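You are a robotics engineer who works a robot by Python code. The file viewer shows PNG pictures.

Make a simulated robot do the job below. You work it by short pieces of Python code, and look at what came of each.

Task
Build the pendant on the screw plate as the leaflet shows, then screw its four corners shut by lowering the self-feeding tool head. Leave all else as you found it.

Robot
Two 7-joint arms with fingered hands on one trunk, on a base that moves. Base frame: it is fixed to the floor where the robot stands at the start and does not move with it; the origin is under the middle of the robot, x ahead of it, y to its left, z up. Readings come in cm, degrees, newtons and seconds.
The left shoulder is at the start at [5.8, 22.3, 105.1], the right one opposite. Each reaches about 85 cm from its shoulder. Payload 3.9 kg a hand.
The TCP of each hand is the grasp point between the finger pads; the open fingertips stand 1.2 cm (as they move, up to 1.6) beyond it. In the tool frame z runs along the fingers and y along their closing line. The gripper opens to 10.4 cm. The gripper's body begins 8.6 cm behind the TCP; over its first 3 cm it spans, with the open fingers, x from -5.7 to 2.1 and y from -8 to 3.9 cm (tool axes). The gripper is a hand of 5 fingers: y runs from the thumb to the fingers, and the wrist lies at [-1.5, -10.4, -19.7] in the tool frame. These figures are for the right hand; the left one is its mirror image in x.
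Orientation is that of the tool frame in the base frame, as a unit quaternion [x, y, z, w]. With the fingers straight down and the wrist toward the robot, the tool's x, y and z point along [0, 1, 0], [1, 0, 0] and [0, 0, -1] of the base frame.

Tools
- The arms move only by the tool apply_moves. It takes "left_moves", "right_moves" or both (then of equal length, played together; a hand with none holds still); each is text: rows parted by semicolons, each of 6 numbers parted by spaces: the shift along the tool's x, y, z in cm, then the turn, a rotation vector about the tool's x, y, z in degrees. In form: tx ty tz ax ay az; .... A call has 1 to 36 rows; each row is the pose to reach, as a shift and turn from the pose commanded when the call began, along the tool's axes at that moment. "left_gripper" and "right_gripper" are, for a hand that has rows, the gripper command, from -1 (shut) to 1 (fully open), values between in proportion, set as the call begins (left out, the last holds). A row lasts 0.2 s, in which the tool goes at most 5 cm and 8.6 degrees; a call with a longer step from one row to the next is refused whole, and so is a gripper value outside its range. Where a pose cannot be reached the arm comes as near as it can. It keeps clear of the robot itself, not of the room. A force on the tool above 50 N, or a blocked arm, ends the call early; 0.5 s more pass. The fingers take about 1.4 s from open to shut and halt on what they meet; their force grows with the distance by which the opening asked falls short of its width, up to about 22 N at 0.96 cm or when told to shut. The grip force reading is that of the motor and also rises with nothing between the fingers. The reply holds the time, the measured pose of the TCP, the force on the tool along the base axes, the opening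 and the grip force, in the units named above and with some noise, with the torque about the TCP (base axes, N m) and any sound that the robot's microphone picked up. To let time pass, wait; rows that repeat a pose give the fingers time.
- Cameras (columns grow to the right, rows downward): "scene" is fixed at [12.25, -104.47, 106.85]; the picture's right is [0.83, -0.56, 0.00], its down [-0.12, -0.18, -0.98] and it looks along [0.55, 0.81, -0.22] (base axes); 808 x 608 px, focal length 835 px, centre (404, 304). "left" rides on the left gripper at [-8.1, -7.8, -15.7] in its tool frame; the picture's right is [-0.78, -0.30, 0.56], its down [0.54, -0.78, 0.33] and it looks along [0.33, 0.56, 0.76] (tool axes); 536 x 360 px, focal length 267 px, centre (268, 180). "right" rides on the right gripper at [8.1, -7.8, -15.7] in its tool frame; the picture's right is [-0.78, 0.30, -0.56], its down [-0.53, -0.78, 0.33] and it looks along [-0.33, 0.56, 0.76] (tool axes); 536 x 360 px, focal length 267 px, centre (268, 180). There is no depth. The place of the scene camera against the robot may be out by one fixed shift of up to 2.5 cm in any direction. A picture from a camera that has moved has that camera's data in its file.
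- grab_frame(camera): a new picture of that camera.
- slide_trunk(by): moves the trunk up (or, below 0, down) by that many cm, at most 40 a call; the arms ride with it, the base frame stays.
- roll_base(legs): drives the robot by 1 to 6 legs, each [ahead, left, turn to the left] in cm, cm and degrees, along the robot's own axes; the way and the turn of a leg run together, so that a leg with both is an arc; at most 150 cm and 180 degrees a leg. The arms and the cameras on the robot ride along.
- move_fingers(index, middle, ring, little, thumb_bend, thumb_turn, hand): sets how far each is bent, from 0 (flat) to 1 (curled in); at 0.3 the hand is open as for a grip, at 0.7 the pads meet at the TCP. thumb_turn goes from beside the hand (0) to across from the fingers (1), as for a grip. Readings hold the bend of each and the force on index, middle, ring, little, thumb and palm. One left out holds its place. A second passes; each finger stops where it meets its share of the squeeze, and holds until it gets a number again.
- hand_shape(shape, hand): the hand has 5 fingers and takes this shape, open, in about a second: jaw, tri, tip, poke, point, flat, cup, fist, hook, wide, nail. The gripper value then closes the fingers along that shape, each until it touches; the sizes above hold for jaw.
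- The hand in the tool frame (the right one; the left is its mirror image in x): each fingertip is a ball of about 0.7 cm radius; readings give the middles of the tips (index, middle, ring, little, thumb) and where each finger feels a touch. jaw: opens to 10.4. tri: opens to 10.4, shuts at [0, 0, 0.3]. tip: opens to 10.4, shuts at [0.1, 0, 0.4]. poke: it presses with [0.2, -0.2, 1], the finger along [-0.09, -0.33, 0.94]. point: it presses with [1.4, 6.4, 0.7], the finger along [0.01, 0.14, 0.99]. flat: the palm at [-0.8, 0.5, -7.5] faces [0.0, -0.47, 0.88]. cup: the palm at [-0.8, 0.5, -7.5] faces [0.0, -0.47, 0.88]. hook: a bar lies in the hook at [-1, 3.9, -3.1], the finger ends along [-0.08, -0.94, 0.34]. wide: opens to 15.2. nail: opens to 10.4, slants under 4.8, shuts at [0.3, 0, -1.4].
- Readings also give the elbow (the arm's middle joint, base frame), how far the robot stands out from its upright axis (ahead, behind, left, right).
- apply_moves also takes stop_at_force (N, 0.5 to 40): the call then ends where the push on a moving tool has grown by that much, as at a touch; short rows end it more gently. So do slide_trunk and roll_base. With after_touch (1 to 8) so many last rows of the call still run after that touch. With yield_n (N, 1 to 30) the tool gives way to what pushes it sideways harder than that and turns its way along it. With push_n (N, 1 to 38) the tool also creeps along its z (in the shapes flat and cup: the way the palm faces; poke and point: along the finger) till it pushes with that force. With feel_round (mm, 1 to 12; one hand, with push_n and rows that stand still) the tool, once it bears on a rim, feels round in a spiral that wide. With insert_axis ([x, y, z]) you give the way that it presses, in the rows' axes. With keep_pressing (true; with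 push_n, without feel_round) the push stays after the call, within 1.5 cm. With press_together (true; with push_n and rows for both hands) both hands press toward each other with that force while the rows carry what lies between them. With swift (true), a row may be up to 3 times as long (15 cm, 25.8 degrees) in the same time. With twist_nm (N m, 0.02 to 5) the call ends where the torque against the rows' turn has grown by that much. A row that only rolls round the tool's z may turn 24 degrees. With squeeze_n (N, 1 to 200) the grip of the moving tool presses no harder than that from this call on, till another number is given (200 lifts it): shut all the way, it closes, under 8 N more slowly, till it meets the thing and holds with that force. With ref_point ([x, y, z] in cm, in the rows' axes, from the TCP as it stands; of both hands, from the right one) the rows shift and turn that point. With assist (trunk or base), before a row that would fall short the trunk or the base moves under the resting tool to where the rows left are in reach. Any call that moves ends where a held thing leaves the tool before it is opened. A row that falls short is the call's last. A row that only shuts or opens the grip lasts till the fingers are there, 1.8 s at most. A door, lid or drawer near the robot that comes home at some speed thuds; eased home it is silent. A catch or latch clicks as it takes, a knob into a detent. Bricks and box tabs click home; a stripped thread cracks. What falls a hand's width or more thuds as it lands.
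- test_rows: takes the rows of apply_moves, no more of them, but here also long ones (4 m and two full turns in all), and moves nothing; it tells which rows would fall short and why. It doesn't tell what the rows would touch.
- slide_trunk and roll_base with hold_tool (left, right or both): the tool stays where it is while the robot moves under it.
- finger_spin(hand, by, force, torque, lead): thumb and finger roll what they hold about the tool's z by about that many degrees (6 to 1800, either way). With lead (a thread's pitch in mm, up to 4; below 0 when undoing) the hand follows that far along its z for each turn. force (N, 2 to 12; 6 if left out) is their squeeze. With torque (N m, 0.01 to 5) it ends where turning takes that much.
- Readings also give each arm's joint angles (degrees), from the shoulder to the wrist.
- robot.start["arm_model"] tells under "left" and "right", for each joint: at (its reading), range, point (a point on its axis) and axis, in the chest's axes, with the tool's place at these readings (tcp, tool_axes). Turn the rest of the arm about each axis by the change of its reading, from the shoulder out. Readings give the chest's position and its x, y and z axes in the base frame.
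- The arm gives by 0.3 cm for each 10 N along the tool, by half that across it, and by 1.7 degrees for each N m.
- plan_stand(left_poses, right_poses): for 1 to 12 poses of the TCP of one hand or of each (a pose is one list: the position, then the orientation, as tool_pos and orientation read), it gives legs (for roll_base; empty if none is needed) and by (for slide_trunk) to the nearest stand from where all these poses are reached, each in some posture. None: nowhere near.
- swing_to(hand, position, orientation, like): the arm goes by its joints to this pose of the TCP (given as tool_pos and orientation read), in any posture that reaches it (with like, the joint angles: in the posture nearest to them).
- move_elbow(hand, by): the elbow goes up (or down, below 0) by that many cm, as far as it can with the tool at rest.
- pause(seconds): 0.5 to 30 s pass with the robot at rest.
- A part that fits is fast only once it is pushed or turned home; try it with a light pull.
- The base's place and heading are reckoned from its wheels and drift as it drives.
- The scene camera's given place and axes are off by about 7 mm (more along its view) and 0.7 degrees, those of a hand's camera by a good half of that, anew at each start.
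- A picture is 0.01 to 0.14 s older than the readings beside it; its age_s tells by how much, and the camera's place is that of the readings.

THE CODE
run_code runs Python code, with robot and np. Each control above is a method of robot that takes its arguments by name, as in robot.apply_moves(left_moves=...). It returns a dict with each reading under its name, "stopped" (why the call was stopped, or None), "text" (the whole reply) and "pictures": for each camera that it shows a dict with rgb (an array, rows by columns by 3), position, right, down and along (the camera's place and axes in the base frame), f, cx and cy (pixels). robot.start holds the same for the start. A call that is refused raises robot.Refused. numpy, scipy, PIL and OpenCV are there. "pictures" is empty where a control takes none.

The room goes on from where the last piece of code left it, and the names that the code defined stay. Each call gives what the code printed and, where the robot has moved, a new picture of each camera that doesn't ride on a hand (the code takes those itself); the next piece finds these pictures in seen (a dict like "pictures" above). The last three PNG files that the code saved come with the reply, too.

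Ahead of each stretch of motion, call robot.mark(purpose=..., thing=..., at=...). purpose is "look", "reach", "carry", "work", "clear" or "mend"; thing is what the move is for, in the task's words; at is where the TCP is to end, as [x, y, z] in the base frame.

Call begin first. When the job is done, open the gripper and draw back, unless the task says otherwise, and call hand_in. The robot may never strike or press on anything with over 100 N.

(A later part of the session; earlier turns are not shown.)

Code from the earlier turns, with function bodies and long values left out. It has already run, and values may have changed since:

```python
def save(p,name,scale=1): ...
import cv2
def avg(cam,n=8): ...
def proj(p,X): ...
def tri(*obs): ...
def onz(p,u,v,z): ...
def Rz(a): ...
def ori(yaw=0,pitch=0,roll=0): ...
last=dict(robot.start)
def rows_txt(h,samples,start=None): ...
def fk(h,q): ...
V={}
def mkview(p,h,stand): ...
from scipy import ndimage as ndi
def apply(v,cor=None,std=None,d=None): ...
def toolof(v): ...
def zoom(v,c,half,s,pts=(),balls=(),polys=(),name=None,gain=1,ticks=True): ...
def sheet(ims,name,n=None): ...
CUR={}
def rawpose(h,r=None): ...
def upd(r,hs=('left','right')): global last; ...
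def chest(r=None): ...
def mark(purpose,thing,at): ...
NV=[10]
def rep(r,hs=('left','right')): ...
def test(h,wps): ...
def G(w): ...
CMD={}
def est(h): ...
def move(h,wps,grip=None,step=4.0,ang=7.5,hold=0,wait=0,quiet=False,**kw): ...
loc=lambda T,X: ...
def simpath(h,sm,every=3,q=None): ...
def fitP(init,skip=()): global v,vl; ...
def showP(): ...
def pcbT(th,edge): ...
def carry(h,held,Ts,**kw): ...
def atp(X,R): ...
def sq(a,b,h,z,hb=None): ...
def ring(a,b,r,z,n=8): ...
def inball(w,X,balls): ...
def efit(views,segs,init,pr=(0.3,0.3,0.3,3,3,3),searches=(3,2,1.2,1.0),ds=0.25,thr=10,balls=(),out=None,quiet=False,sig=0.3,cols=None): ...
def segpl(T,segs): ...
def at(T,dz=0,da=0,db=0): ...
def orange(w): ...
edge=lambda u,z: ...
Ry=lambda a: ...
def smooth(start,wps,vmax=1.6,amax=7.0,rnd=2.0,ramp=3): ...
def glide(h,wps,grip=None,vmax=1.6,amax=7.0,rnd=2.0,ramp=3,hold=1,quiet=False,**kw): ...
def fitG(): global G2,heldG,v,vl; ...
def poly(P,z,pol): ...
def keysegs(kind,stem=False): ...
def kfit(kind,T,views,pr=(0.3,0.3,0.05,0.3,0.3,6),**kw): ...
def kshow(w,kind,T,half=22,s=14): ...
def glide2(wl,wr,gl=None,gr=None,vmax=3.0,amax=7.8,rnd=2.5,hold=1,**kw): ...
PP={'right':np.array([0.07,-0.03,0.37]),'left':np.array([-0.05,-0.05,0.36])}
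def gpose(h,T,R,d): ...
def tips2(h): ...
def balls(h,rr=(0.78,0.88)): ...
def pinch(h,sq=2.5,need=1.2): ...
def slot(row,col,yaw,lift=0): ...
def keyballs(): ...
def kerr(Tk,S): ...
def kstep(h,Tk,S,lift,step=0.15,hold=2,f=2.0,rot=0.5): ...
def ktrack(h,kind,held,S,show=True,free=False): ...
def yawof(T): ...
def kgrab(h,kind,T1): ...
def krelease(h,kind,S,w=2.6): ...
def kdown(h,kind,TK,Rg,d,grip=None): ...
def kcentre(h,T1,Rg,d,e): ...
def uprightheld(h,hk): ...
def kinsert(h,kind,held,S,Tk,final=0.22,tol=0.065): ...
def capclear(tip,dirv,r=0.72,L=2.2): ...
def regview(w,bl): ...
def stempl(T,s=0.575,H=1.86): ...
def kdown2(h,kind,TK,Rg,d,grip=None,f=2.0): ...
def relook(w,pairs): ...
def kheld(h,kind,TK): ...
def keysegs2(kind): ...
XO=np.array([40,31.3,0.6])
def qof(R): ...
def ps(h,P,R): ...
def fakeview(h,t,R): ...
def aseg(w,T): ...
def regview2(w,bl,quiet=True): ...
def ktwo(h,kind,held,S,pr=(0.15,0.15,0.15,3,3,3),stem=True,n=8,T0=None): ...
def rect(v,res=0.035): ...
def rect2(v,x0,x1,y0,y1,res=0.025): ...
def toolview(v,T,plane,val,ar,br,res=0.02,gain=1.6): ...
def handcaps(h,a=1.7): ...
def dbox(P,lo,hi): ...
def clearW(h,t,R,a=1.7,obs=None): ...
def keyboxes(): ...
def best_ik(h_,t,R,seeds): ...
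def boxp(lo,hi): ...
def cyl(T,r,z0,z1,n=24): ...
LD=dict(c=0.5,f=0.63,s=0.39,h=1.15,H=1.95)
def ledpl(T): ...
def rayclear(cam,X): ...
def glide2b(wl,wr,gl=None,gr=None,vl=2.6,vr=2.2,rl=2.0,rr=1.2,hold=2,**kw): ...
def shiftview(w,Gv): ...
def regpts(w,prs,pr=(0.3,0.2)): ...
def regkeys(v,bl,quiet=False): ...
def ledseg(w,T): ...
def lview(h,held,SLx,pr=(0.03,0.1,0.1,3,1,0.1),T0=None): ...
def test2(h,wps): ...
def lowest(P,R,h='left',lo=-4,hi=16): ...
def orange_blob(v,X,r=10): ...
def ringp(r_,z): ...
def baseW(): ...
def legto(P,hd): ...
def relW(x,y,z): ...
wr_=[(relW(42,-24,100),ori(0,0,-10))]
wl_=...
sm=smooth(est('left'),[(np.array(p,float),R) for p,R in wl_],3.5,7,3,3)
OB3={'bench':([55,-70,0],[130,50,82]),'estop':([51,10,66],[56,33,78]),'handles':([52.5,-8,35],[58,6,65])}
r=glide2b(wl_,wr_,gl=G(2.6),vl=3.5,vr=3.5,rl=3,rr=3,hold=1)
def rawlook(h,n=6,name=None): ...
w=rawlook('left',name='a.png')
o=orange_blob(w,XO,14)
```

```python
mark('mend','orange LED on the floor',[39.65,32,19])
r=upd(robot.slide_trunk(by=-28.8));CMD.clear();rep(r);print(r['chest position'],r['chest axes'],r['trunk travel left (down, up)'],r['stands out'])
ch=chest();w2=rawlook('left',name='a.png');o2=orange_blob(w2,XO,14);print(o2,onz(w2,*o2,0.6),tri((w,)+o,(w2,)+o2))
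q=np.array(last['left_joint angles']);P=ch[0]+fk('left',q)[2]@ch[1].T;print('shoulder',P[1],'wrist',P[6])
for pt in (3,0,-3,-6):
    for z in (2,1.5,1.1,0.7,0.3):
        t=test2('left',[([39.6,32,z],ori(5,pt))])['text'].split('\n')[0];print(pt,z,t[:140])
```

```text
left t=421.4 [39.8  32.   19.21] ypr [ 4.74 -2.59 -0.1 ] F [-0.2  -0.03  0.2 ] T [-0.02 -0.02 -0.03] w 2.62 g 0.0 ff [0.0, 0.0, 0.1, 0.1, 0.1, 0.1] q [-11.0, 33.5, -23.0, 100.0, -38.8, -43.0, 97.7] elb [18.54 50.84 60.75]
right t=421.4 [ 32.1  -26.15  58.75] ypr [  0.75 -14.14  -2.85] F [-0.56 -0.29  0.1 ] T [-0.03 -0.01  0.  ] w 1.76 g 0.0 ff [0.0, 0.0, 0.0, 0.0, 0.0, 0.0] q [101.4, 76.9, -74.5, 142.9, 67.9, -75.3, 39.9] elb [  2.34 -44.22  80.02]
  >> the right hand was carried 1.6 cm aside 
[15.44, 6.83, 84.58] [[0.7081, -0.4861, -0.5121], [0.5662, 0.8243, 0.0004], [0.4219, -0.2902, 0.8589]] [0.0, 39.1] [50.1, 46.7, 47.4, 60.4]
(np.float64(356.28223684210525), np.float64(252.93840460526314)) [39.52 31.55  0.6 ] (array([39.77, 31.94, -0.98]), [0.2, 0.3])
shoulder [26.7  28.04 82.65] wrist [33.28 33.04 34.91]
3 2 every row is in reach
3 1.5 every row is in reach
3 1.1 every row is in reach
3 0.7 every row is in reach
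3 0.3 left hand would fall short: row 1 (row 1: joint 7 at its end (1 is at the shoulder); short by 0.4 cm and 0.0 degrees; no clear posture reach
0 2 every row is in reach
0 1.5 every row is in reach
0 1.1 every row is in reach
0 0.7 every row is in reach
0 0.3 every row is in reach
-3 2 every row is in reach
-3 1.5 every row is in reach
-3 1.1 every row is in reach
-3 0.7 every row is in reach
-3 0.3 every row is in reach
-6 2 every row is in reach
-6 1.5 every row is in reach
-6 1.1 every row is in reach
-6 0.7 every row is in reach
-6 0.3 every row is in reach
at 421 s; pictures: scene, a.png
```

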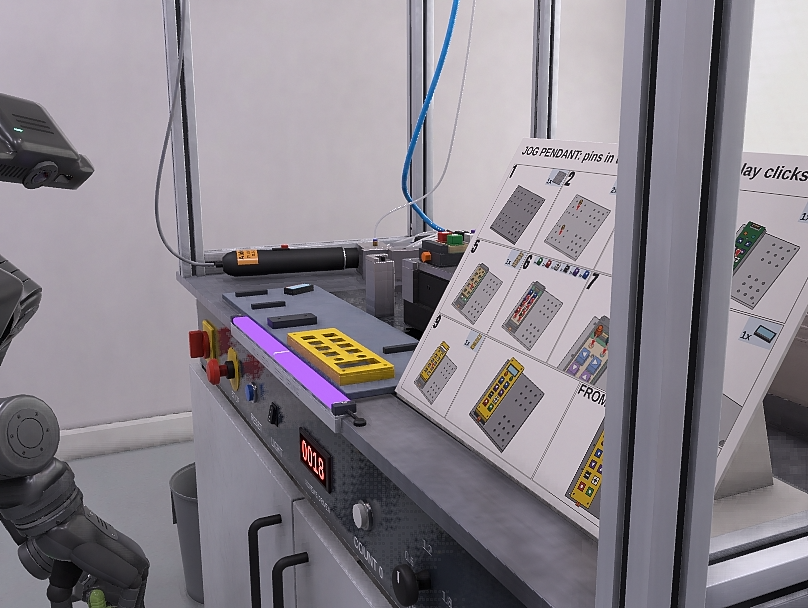

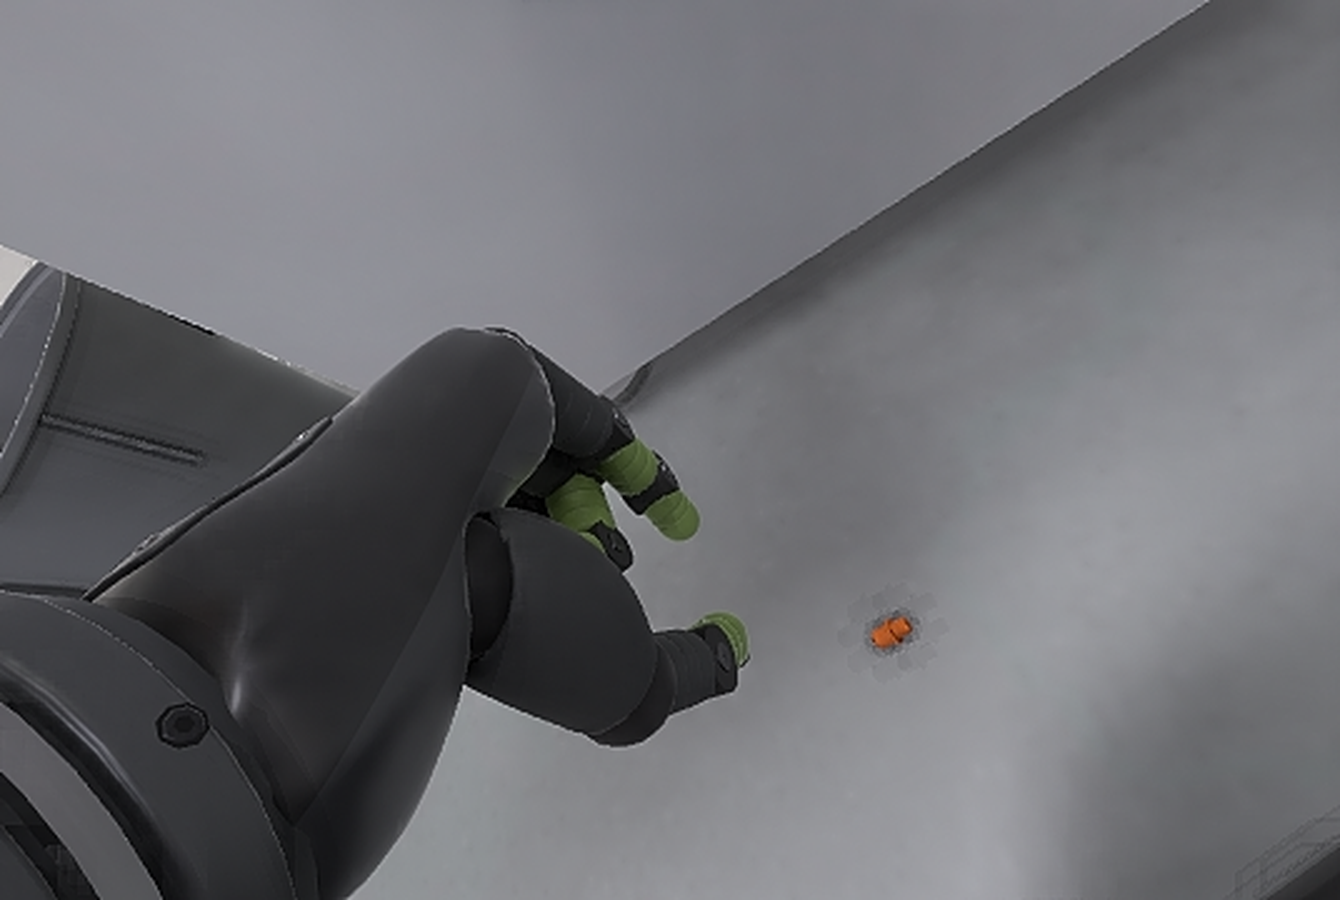

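```python
def lying(c,az,zc=0.56,tilt=8):
    """frame at the top face, z toward the top; c = middle of the cap (0.55 below top)"""
    d=np.array([np.cos(np.radians(az))*np.cos(np.radians(tilt)),np.sin(np.radians(az))*np.cos(np.radians(tilt)),-np.sin(np.radians(tilt))])
    x=np.cross([0,0,1.],d);x/=np.linalg.norm(x);return (np.r_[c[:2],zc]+0.55*d,np.stack([x,np.cross(d,x),d],1))
def ledmask(v,T,x0,y0,n,ss=4):
    im=np.zeros((n*ss,n*ss),np.uint8)
    for r0,r1,z0,z1 in ((LD['t'],LD['c'],0,-0.14),(LD['c'],LD['c'],-0.14,-1.15),(LD['f'],LD['f'],-1.15,-1.23),(LD['s'],LD['s'],-1.23,-1.87),(LD['s'],0.27,-1.87,-1.95)):
        an=np.linspace(0,6.283,24);P=np.r_[np.c_[r0*np.cos(an),r0*np.sin(an),an*0+z0],np.c_[r1*np.cos(an),r1*np.sin(an),an*0+z1]]
        uv=(proj(v,P@T[1].T+T[0])-[x0,y0])*ss-0.5
        cv2.fillConvexPoly(im,cv2.convexHull(np.int32(np.round(uv*16))),255,cv2.LINE_AA,4)
    return cv2.resize(im,(n,n),interpolation=cv2.INTER_AREA)/255.
def orange_frac(v,x0,y0,n):
    c=v['rgb'][y0:y0+n,x0:x0+n].astype(float);g=(c[...,0]-c[...,2])/(c.sum(2)+30);bg=np.median(g);return np.clip((g-bg)/(np.percentile(g[g>bg+0.1],70)-bg),0,1)
from scipy.optimize import minimize
def fitlying(v,c,az,zc=0.56):
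    uv=proj(v,np.r_[c[:2],zc]);n=44;x0,y0=int(uv[0])-n//2,int(uv[1])-n//2;g=orange_frac(v,x0,y0,n)
    f=lambda p:((ndi.gaussian_filter(ledmask(v,lying(p[:2],p[2]*50,zc),x0,y0,n),0.8)-g)**2).sum()
    s=minimize(f,np.r_[c[:2],az/50],method='Nelder-Mead',options=dict(initial_simplex=np.r_[c[:2],az/50]+np.r_[np.zeros((1,3)),np.eye(3)*0.2],xatol=0.003,fatol=0.01))
    print('cap',np.round(s.x[:2],2),'az',round(s.x[2]*50,1),'cost',round(s.fun,1));return s.x[:2],s.x[2]*50
cO,azO=fitlying(w2,np.array([39.5,31.8]),95);TO=lying(cO,azO)
zoom(w2,proj(w2,TO[0]),20,22,polys=ledpl(TO),gain=1.2,name='z.png')
```

```text
cap [39.47 31.9 ] az 94.4 cost 1.9
at 421 s; pictures: z.png
```

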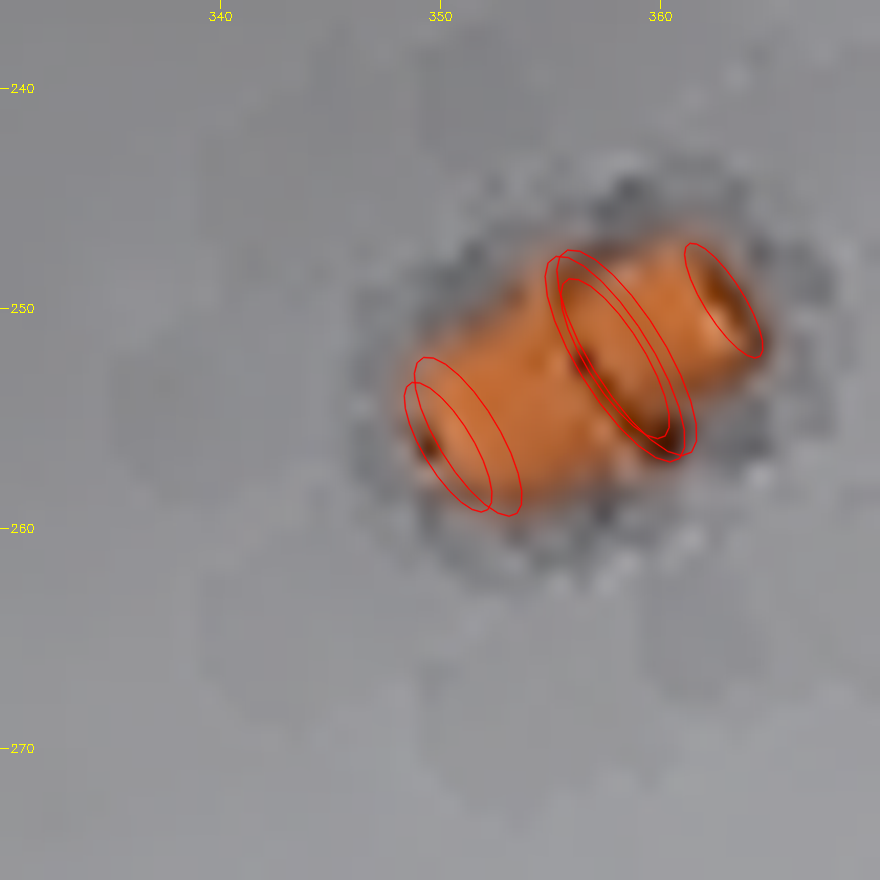

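```python
h='left';Rg=ori(azO-90,0.5,0);g=(np.r_[cO,0.78]-Rg@PP[h],Rg)
mark('mend','orange LED on the floor',g[0])
off=rawpose(h)[0]-w2['tool'][0];print(off,g[0])
r=glide(h,[(g[0]+[0,0,2.4],Rg)],vmax=2.2,hold=2)
w3=rawlook(h,n=8,name='a.png');print(r['chest position'],w3['tool'][0])
for zc in (0.36,0.56,0.76): fitlying(w2,cO,azO,zc);fitlying(w3,cO,azO,zc)
cO,azO=fitlying(w3,cO,azO);TO=lying(cO,azO)
zoom(w3,proj(w3,TO[0]),36,13,polys=ledpl(TO),gain=1.2,name='z.png')
```

```text
[0.02 0.07 0.07] [39.52 31.91  1.14]
left t=424.6 [39.44 32.04  3.53] ypr [4.42 0.31 0.34] F [ 0.39 -0.54 -0.4 ] T [ 0.01  0.   -0.01] w 2.62 g 0.0 ff [0.0, 0.0, 0.1, 0.0, 0.0, 0.0] q [11.1, 15.9, -27.5, 46.1, -86.2, -28.2, 142.4] elb [21.79 39.07 51.93]
  >> left_mean force [0.11, 0.2, -0.17]
[15.45, 6.79, 84.57] [39.52 31.93  3.47]
cap [39.51 31.95] az 93.9 cost 1.8
cap [39.62 31.95] az 94.6 cost 10.6
cap [39.48 31.9 ] az 94.0 cost 1.9
cap [39.54 31.86] az 94.5 cost 11.6
cap [39.44 31.86] az 94.4 cost 2.1
cap [39.46 31.78] az 94.5 cost 12.9
cap [39.54 31.86] az 94.5 cost 11.6
at 425 s; pictures: scene, a.png, z.png
```

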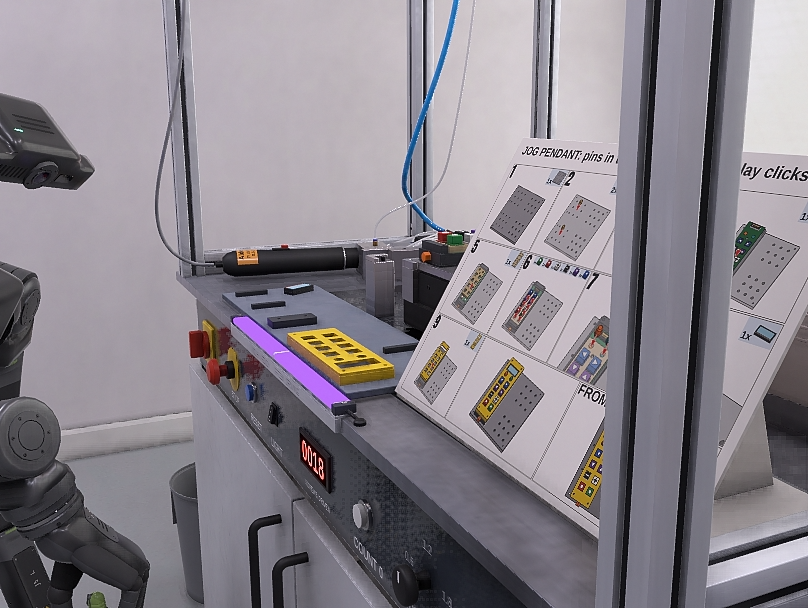

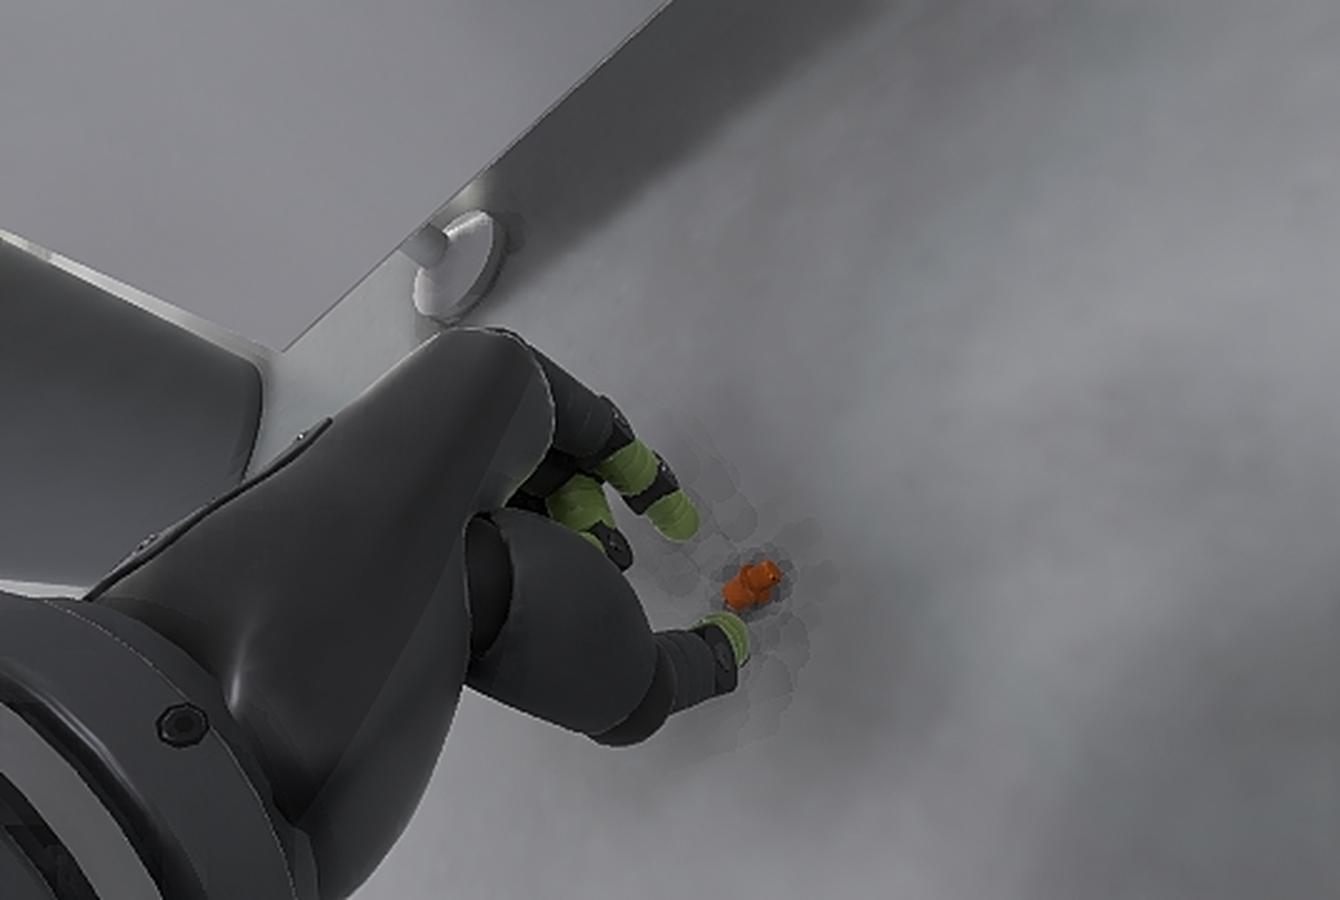

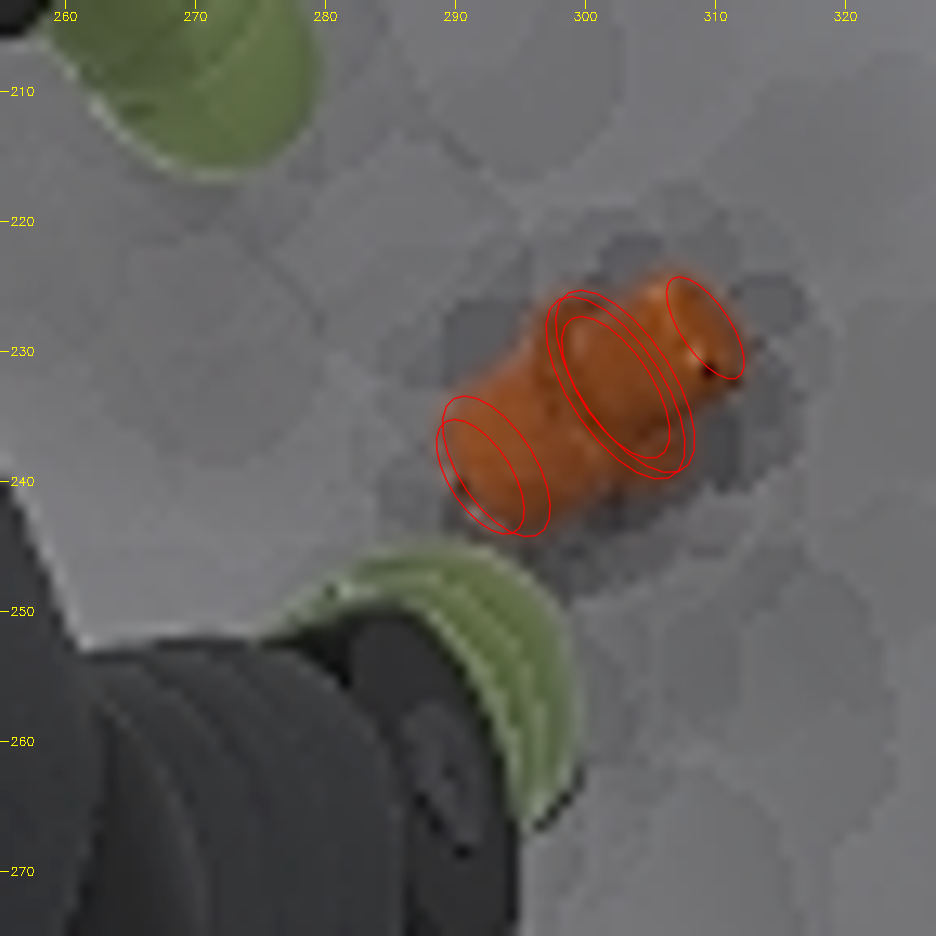

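```python
cP=np.array([39.53,31.87])+0.05*np.array([np.cos(np.radians(azO)),np.sin(np.radians(azO))])
Rg=ori(azO-90,1.5,0);g=(np.r_[cP,0.66]-Rg@PP[h],Rg);st=est(h);off=st[0]-CUR[h][0];Rc=Rg@CUR[h][1].T@st[1]
r=move(h,[(g[0]+off+[0,0,1.2],Rc),(g[0]+off+[0,0,0.5],Rc)],step=0.6,quiet=True)
st=est(h);r=move(h,[(g[0]+off,Rc)],step=0.12,hold=2,stop_at_force=2.0)
w4=rawlook(h,n=8);print(w4['tool'][0],tips2(h),r['chest position'],r['left_fingertips'])
c4,az4=fitlying(w4,cO,azO);T4=lying(c4,az4)
zoom(w4,proj(w4,TO[0]),36,13,polys=ledpl(T4),balls=list(zip(tips2(h),(0.72,0.72))),gain=1.2,name='z.png')
```

```text
STOPPED: stopped in row 4 (left hand): the force on the tool changed by as much as was asked; the commanded pose now lies on the row's line, as far along as the tool got
left t=427.3 [39.47 32.09  1.28] ypr [4.58 1.53 0.14] F [1.17 0.9  1.2 ] T [ 0.01  0.05 -0.02] w 2.44 g 0.0 ff [0.1, 0.0, 0.1, 0.0, 2.1, 0.0] q [18.9, 13.2, -35.7, 29.6, -96.4, -32.0, 160.8] elb [24.91 35.84 50.76]
  >> left_touch [None, None, None, None, [-0.5, -2.38, 1.24]]
  >> stopped in row 4 (left hand) the force on the tool changed by as much as was asked; the commanded pose now lies on the row's line, as far along as the tool got
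[39.44 32.02  1.27] [[41.51 32.23  0.95]
 [37.37 31.82  0.94]] [15.34, 6.91, 84.47] [[0.04, 2.08, 0.37], [0.8, -0.34, -4.59], [2.5, -0.7, -5.54], [3.65, -0.79, -6.19], [-0.03, -2.08, 0.28]]
cap [39.41 31.87] az 94.0 cost 18.2
at 427 s; pictures: scene, z.png
```

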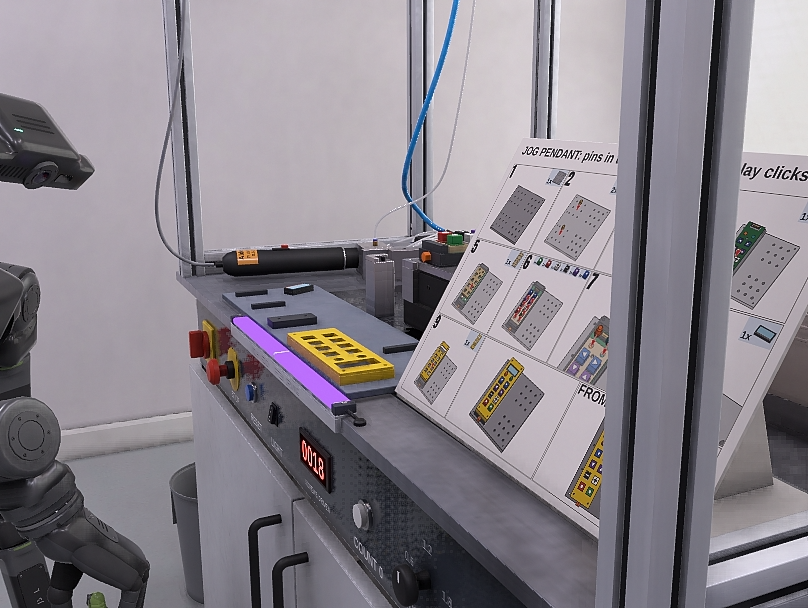

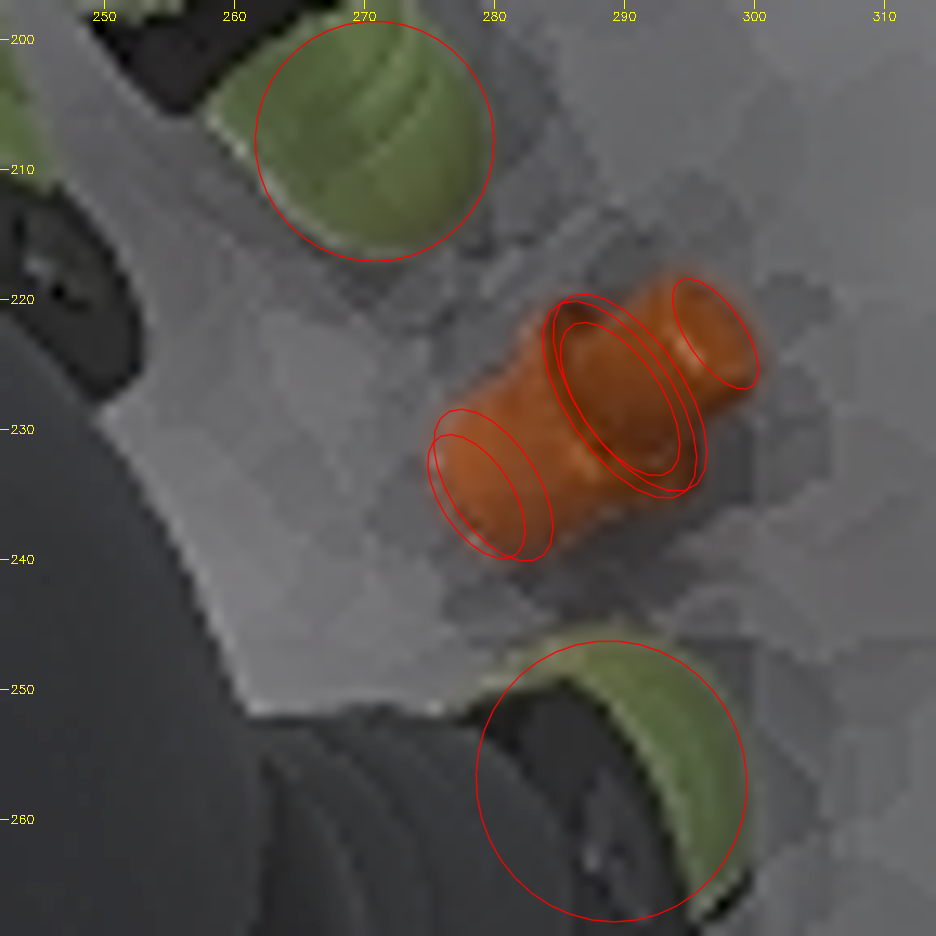

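```python
st=est(h);Q=ori(4.5,-1.8,0)@ori(4.5,1.5,0).T
r=move(h,[(st[0]+[0,-0.06,0.0],Q@st[1])],hold=1,ang=2)
r=pinch(h,2.5)
w5=rawlook(h,n=8);print(w5['tool'][0],tips2(h))
zoom(w5,proj(w5,TO[0]),30,16,polys=ledpl(T4),gain=1.4,name='z.png')
```

```text
left t=428.7 [39.66 32.05  1.35] ypr [ 4.58 -1.62 -0.07] F [1.2 0.7 1.7] T [-0.03 -0.05  0.03] w 2.42 g 0.1 ff [1.8, 0.0, 0.1, 0.1, 0.0, 0.0] q [17.6, 14.3, -32.7, 33.9, -92.2, -27.2, 154.1] elb [24.34 36.79 50.89]
  >> left_touch [[-0.29, 2.27, 1.17], None, None, None, None]
left t=430.3 [39.69 32.08  1.37] ypr [ 4.58 -1.46 -0.06] F [1.92 1.93 3.7 ] T [-0.03 -0.05  0.02] w 0.16 g 1.6 ff [4.9, 0.0, 0.0, 0.0, 2.6, 0.0] q [17.6, 14.4, -32.6, 34.0, -92.2, -27.3, 154.0] elb [24.34 36.79 50.89]
  >> left_mean force [1.55, -0.12, 3.37]
  >> left_touch [[-0.19, 0.79, 0.98], None, None, None, [-0.22, -0.42, 0.69]]
[[-0.09, 0.94, 0.5], [0.9, -0.45, -5.13], [2.54, -0.68, -5.87], [3.64, -0.85, -6.28], [-0.02, -1.11, 0.33]]
[39.72 32.12  1.38] [[40.65 32.1   0.85]
 [38.61 32.01  1.07]]
at 430 s; pictures: scene, z.png
```

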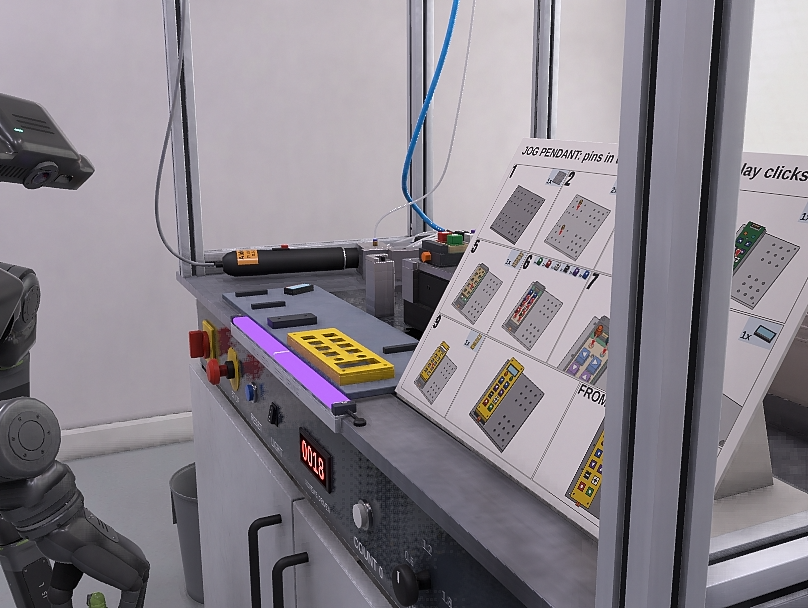

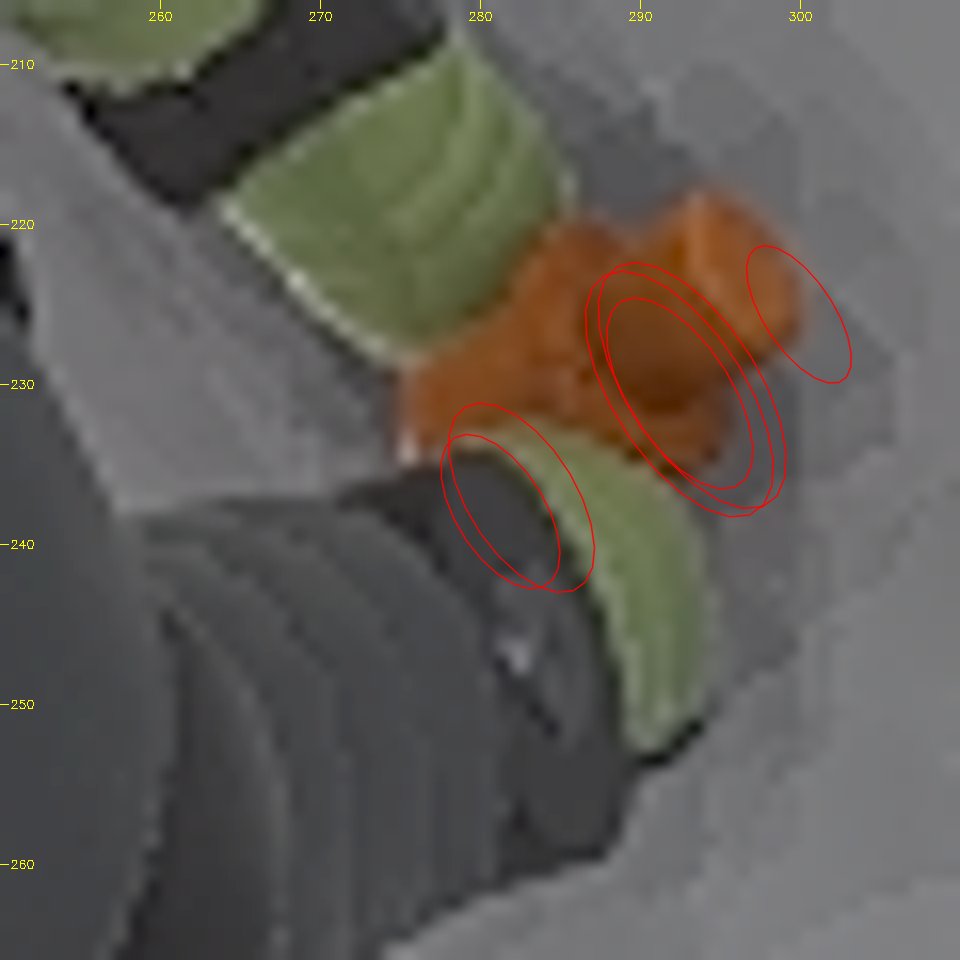

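```python
st=est(h);r=move(h,[(st[0]+[0,0,0.3],st[1]),(st[0]+[0,0,1.1],st[1])],step=0.25,hold=2)
w6=rawlook(h,n=8);print(r['left_fingertips'])
sheet([zoom(v,(287,229),22,15,gain=1.4) for v in (w5,w6)],'z.png')
```

```text
left t=432.0 [39.48 31.93  2.2 ] ypr [ 4.58 -1.62 -0.07] F [0.35 0.36 0.  ] T [ 0.03  0.01 -0.02] w 0.09 g 2.1 ff [2.7, 0.0, 0.0, 0.0, 3.0, 0.0] q [14.0, 15.2, -28.9, 41.1, -87.5, -26.2, 145.7] elb [23.31 37.97 51.29]
  >> left_mean force [0.33, 0.27, -0.24]
  >> left_touch [[-0.08, 0.43, 0.67], None, None, None, [-0.04, -0.45, 0.64]]
[[-0.09, 0.94, 0.5], [0.78, -0.43, -5.21], [2.51, -0.6, -6.11], [3.58, -0.71, -6.53], [-0.02, -1.11, 0.33]]
at 432 s; pictures: scene, z.png
```

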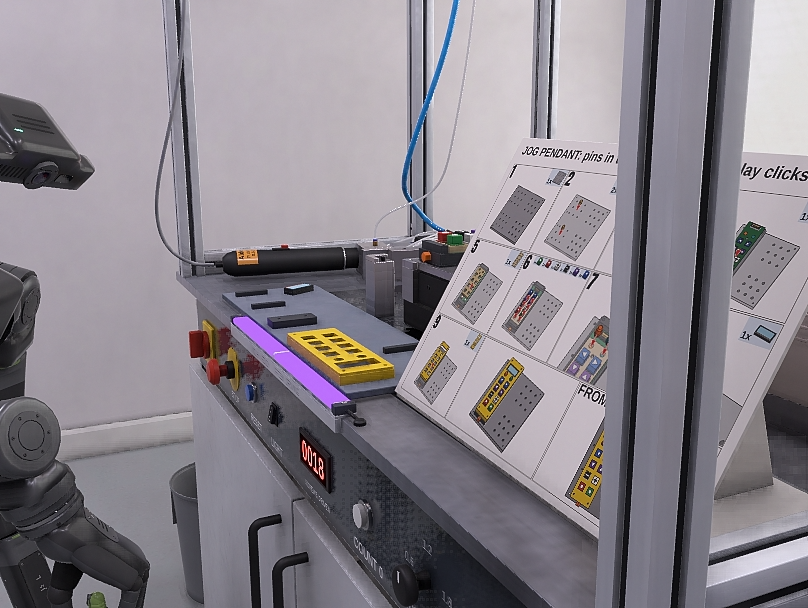

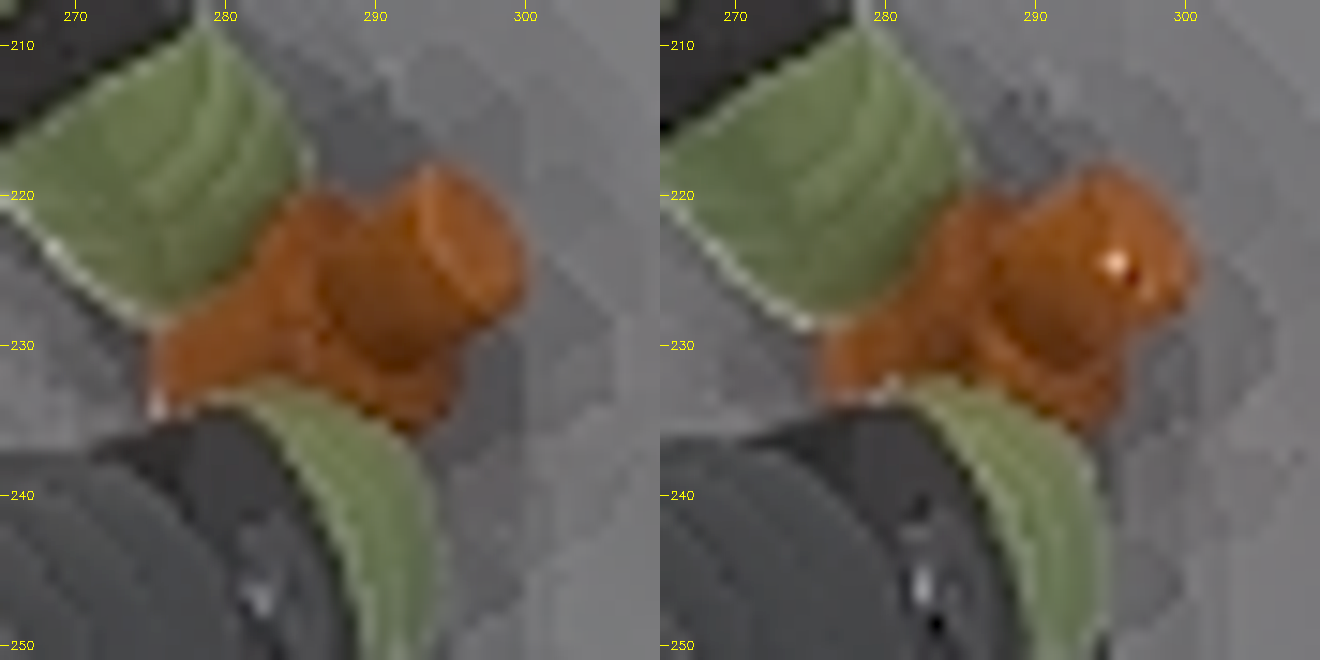

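```python
def ocent(v):
    g=orange_frac(v,268,210,40);yy,xx=np.mgrid[:40,:40];m=xx>=22
    return np.round([(g*xx*m).sum()/(g*m).sum()+268,(g*yy*m).sum()/(g*m).sum()+210,g.sum()],2)
print(ocent(w5),ocent(w6))
r=upd(robot.pause(seconds=5));rep(r,(h,));w7_=rawlook(h,n=8);print(ocent(w7_),r['left_fingertips'])
sheet([zoom(v,(287,229),22,15,gain=1.4) for v in (w6,w7_)],'z.png')
```

```text
[293.46 226.87 355.67] [293.7  227.06 343.61]
left t=437.0 [39.5  31.93  2.2 ] ypr [ 4.58 -1.62 -0.07] F [-0.15 -0.33  0.1 ] T [ 0.01  0.02 -0.01] w 0.09 g 2.7 ff [2.6, 0.1, 0.0, 0.1, 3.0, 0.1] q [14.1, 15.3, -29.0, 41.0, -87.5, -26.2, 145.7] elb [23.65 38.2  51.61]
  >> left_mean force [-0.01, -0.11, 0.02]
  >> left_touch [[-0.15, 0.34, 0.72], None, None, None, [-0.12, -0.52, 0.53]]
[293.7  227.06 342.38] [[-0.09, 0.94, 0.5], [0.78, -0.43, -5.21], [2.51, -0.6, -6.11], [3.58, -0.71, -6.53], [-0.02, -1.11, 0.33]]
at 437 s; pictures: scene, z.png
```

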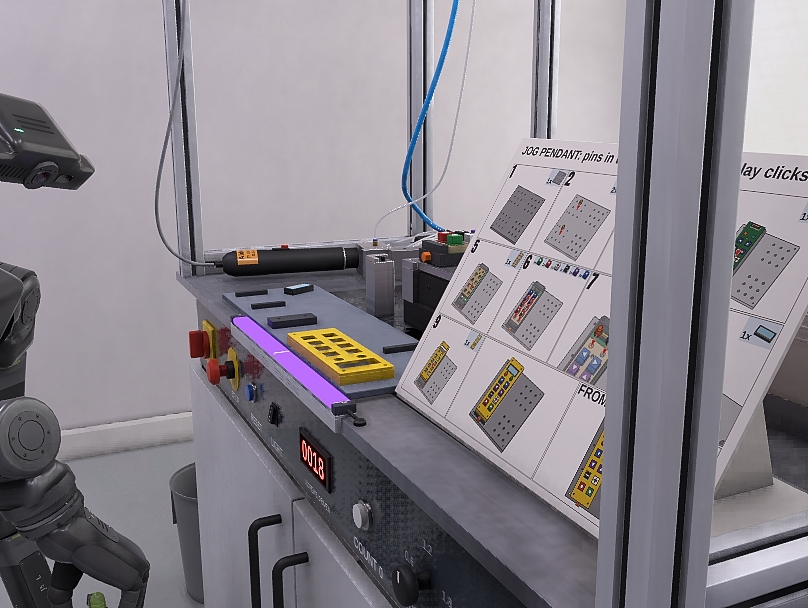

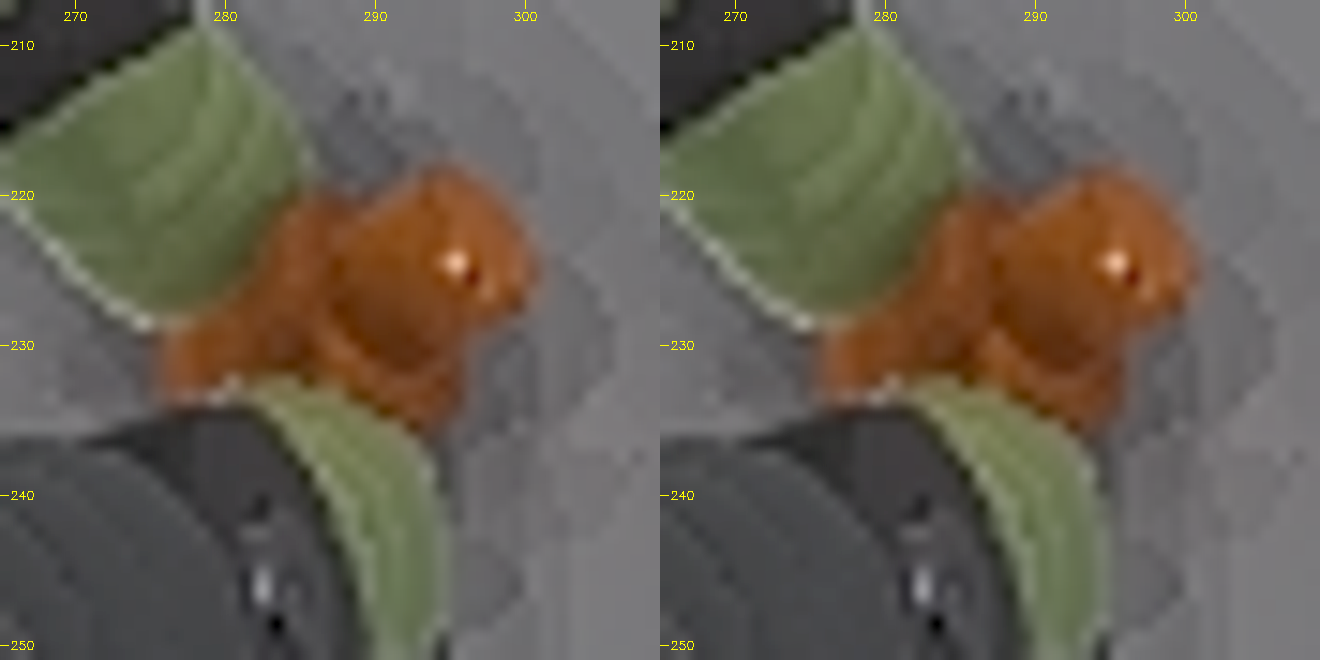

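```python
mark('carry','orange LED',[39.7,32,50])
st=est(h);r=glide(h,[(st[0]+[0.3,0,13],st[1])],vmax=2.2,hold=0)
r=upd(robot.slide_trunk(by=28.8));CMD.clear();rep(r);print(r['chest position'],r['trunk travel left (down, up)'])
w=rawlook(h,n=4);print(ocent(w));zoom(w,(287,229),22,15,gain=1.4,name='z.png')
ch=chest()
wl_=[([40.3,30,58],ori(-17,-1)),([42,24,72],ori(-55)),([44,19.5,87],ori(-75)),([52,13,95],ori(-88))]
wr_=[(relW(44,-26,101),ori(-15,0,0))]
sm=smooth(est('left'),[(np.array(p,float),R) for p,R in wl_],3.0,7,3,3);print(len(sm));q=simpath('left',sm,every=4)
print(robot.test_rows(left_moves=rows_txt('left',sm,est('left')))['text'].split('\n')[0]);test('right',wr_)
print([min(v[0] for k,v in clearW('left',p,R,1.1,OB3).items()) for p,R in sm])
```

```text
left t=439.0 [39.86 31.95 15.29] ypr [ 4.58 -1.62 -0.07] F [-0.45 -0.98  0.1 ] T [ 0.01  0.01 -0.02] w 0.09 g 2.5 ff [2.6, 0.0, 0.0, 0.0, 2.9, 0.1] q [-8.3, 26.1, -19.5, 89.7, -45.5, -35.3, 98.2] elb [16.97 47.84 58.42]
  >> left_touch [[-0.13, 0.47, 0.67], None, None, None, [-0.08, -0.49, 0.63]]
left t=443.1 [39.74 31.96 44.13] ypr [ 4.42 -1.62 -0.07] F [ 0.   0.  -0.2] T [0.01 0.03 0.  ] w 0.09 g 2.5 ff [2.6, 0.0, 0.0, 0.0, 2.9, 0.0] q [-14.3, 4.6, 3.8, 65.3, -32.6, -20.3, 56.8] elb [ 9.39 39.37 85.35]
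right t=443.1 [ 31.9  -26.14  87.34] ypr [  0.85 -14.22  -2.76] F [-0.69 -0.11 -0.7 ] T [-0.01 -0.    0.01] w 1.76 g 0.1 ff [0.0, 0.0, 0.1, 0.0, 0.1, 0.0] q [55.0, 57.6, -59.1, 113.8, 60.5, -76.1, 23.4] elb [ -1.58 -37.63 106.6 ]
  >> left_touch [[-0.1, 0.44, 0.73], None, None, None, [-0.15, -0.52, 0.57]]
[3.91, 14.61, 117.44] [-28.8, 10.3]
[293.65 226.84 350.54]
22
0 [39.6 31.8 45.2] [-16.   6.   1.  69. -30. -22.  55.] 0.0 elb [ 9. 40. 86.] 
4 [40.2 30.3 55.8] [-25.  25. -11.  97.  -8. -36.  44.] 0.0 elb [10. 51. 90.] 
8 [41.3 26.5 66.3] [-20.  49. -21. 116.  14. -40.  31.] 0.0 elb [19. 58. 96.] 
12 [42.6 22.5 76.9] [ -1.  66. -30. 126.  42. -44.  14.] 0.0 elb [ 28.  60. 103.] 
16 [44.8 18.9 87.7] [ 23.  66. -31. 128.  69. -60.  -4.] 0.0 elb [ 33.  58. 105.] 
20 [51.4 13.5 94.4] [ 46.  51. -35. 111.  81. -78. -19.] 0.0 elb [ 40.  49. 103.] 
21 [52. 13. 95.] [ 48.  50. -35. 109.  81. -79. -20.] 0.0 elb [ 40.  48. 103.] 
every row is in reach
TEST every row is in reach
[11.14, 11.08, 10.0, 8.05, 6.63, 5.99, 5.28, 4.63, 4.04, 3.51, 3.18, 3.06, 3.43, 5.2, 7.04, 8.5, 9.88, 10.19, 10.35, 11.06, 11.79, 12.21]
at 443 s; pictures: scene, z.png
```

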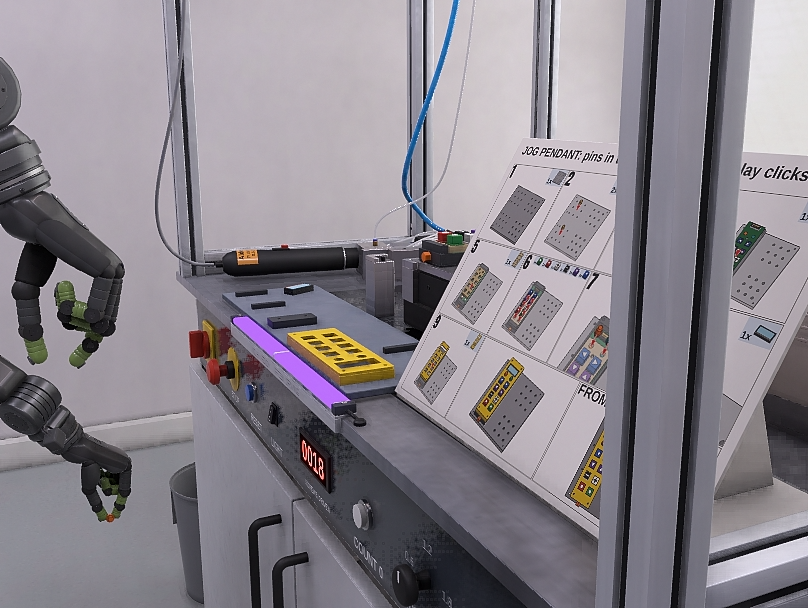

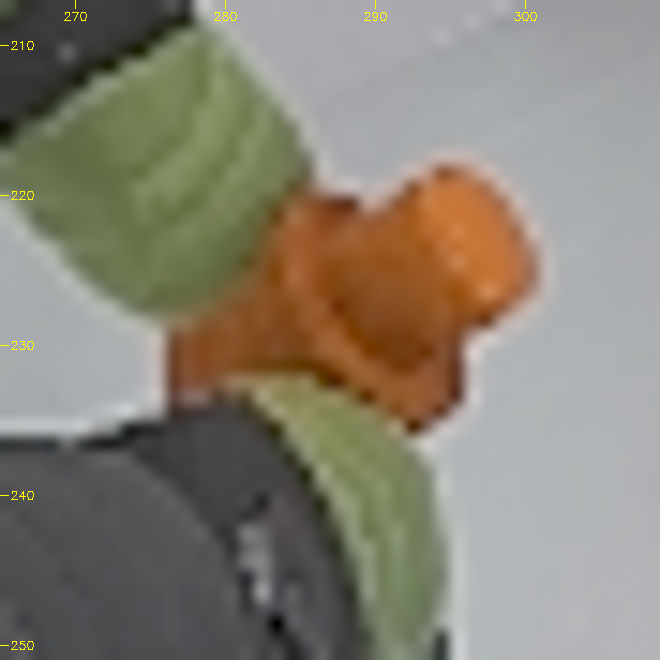

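```python
wl_=[([40.3,30,58],ori(-17,-1)),([42,24,72],ori(-55)),([43.3,18.5,86],ori(-92)),(relW(36,18,95),ori(-115.5))]
wr_=[(relW(42,-15,97.5),ori(12.5,0,-5))]
sm=smooth(est('left'),[(np.array(p,float),R) for p,R in wl_],3.0,7,3,3);print(len(sm));q=simpath('left',sm,every=4)
t1=robot.test_rows(left_moves=rows_txt('left',sm,est('left')))['text'].split('\n')[0];print(t1);test('right',wr_)
cl=min(min(v[0] for k,v in clearW('left',p,R,1.1,OB3).items()) for p,R in sm);print(cl)
if t1.startswith('every') and cl>2.5:
    mark('carry','orange LED',wl_[-1][0])
    r=glide2b(wl_,wr_,vl=3.0,vr=2.5,rl=3,rr=3,hold=1)
    w=rawlook(h,n=4);print(ocent(w));zoom(w,(287,229),22,15,gain=1.4,name='z.png')
```

```text
21
0 [39.6 31.8 45.2] [-16.   6.   1.  69. -30. -22.  55.] 0.0 elb [ 9. 40. 86.] 
4 [40.2 30.3 55.9] [-25.  25. -11.  97.  -8. -36.  44.] 0.0 elb [10. 51. 90.] 
8 [41.3 26.4 66.3] [-20.  49. -21. 116.  14. -40.  31.] 0.0 elb [19. 58. 96.] 
12 [42.4 22.2 76.6] [  3.  67. -34. 125.  48. -42.   6.] 0.01 elb [ 29.  60. 104.] 
16 [43.3 18.1 87.1] [ 29.  65. -38. 124.  82. -62. -26.] 0.0 elb [ 34.  56. 105.] 
20 [43.4 14.9 95. ] [ 47.  54. -39. 117.  97. -83. -39.] 0.0 elb [ 40.  50. 104.] 
every row is in reach
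TEST every row is in reach
3.11
left t=448.6 [43.88 14.93 94.95] ypr [-115.82    0.22    0.07] F [-0.13  0.18  0.9 ] T [-0.01 -0.01 -0.03] w 0.03 g 2.4 ff [0.1, 0.1, 0.1, 0.0, 0.1, 0.0] q [46.3, 53.4, -36.8, 117.3, 96.2, -83.9, -39.0] elb [ 39.7   50.09 103.87]
right t=448.6 [ 34.72 -17.38  97.49] ypr [12.52 -0.07 -5.27] F [-0.1  -0.62 -0.8 ] T [-0.01 -0.01  0.01] w 1.76 g 0.1 ff [0.0, 0.0, 0.1, 0.1, 0.0, 0.0] q [62.1, 52.6, -54.2, 128.0, 60.1, -79.0, 27.2] elb [  1.98 -37.38 107.34]
  >> heard thud, thud
[291.5  239.51 379.2 ]
at 449 s; pictures: scene, z.png
```

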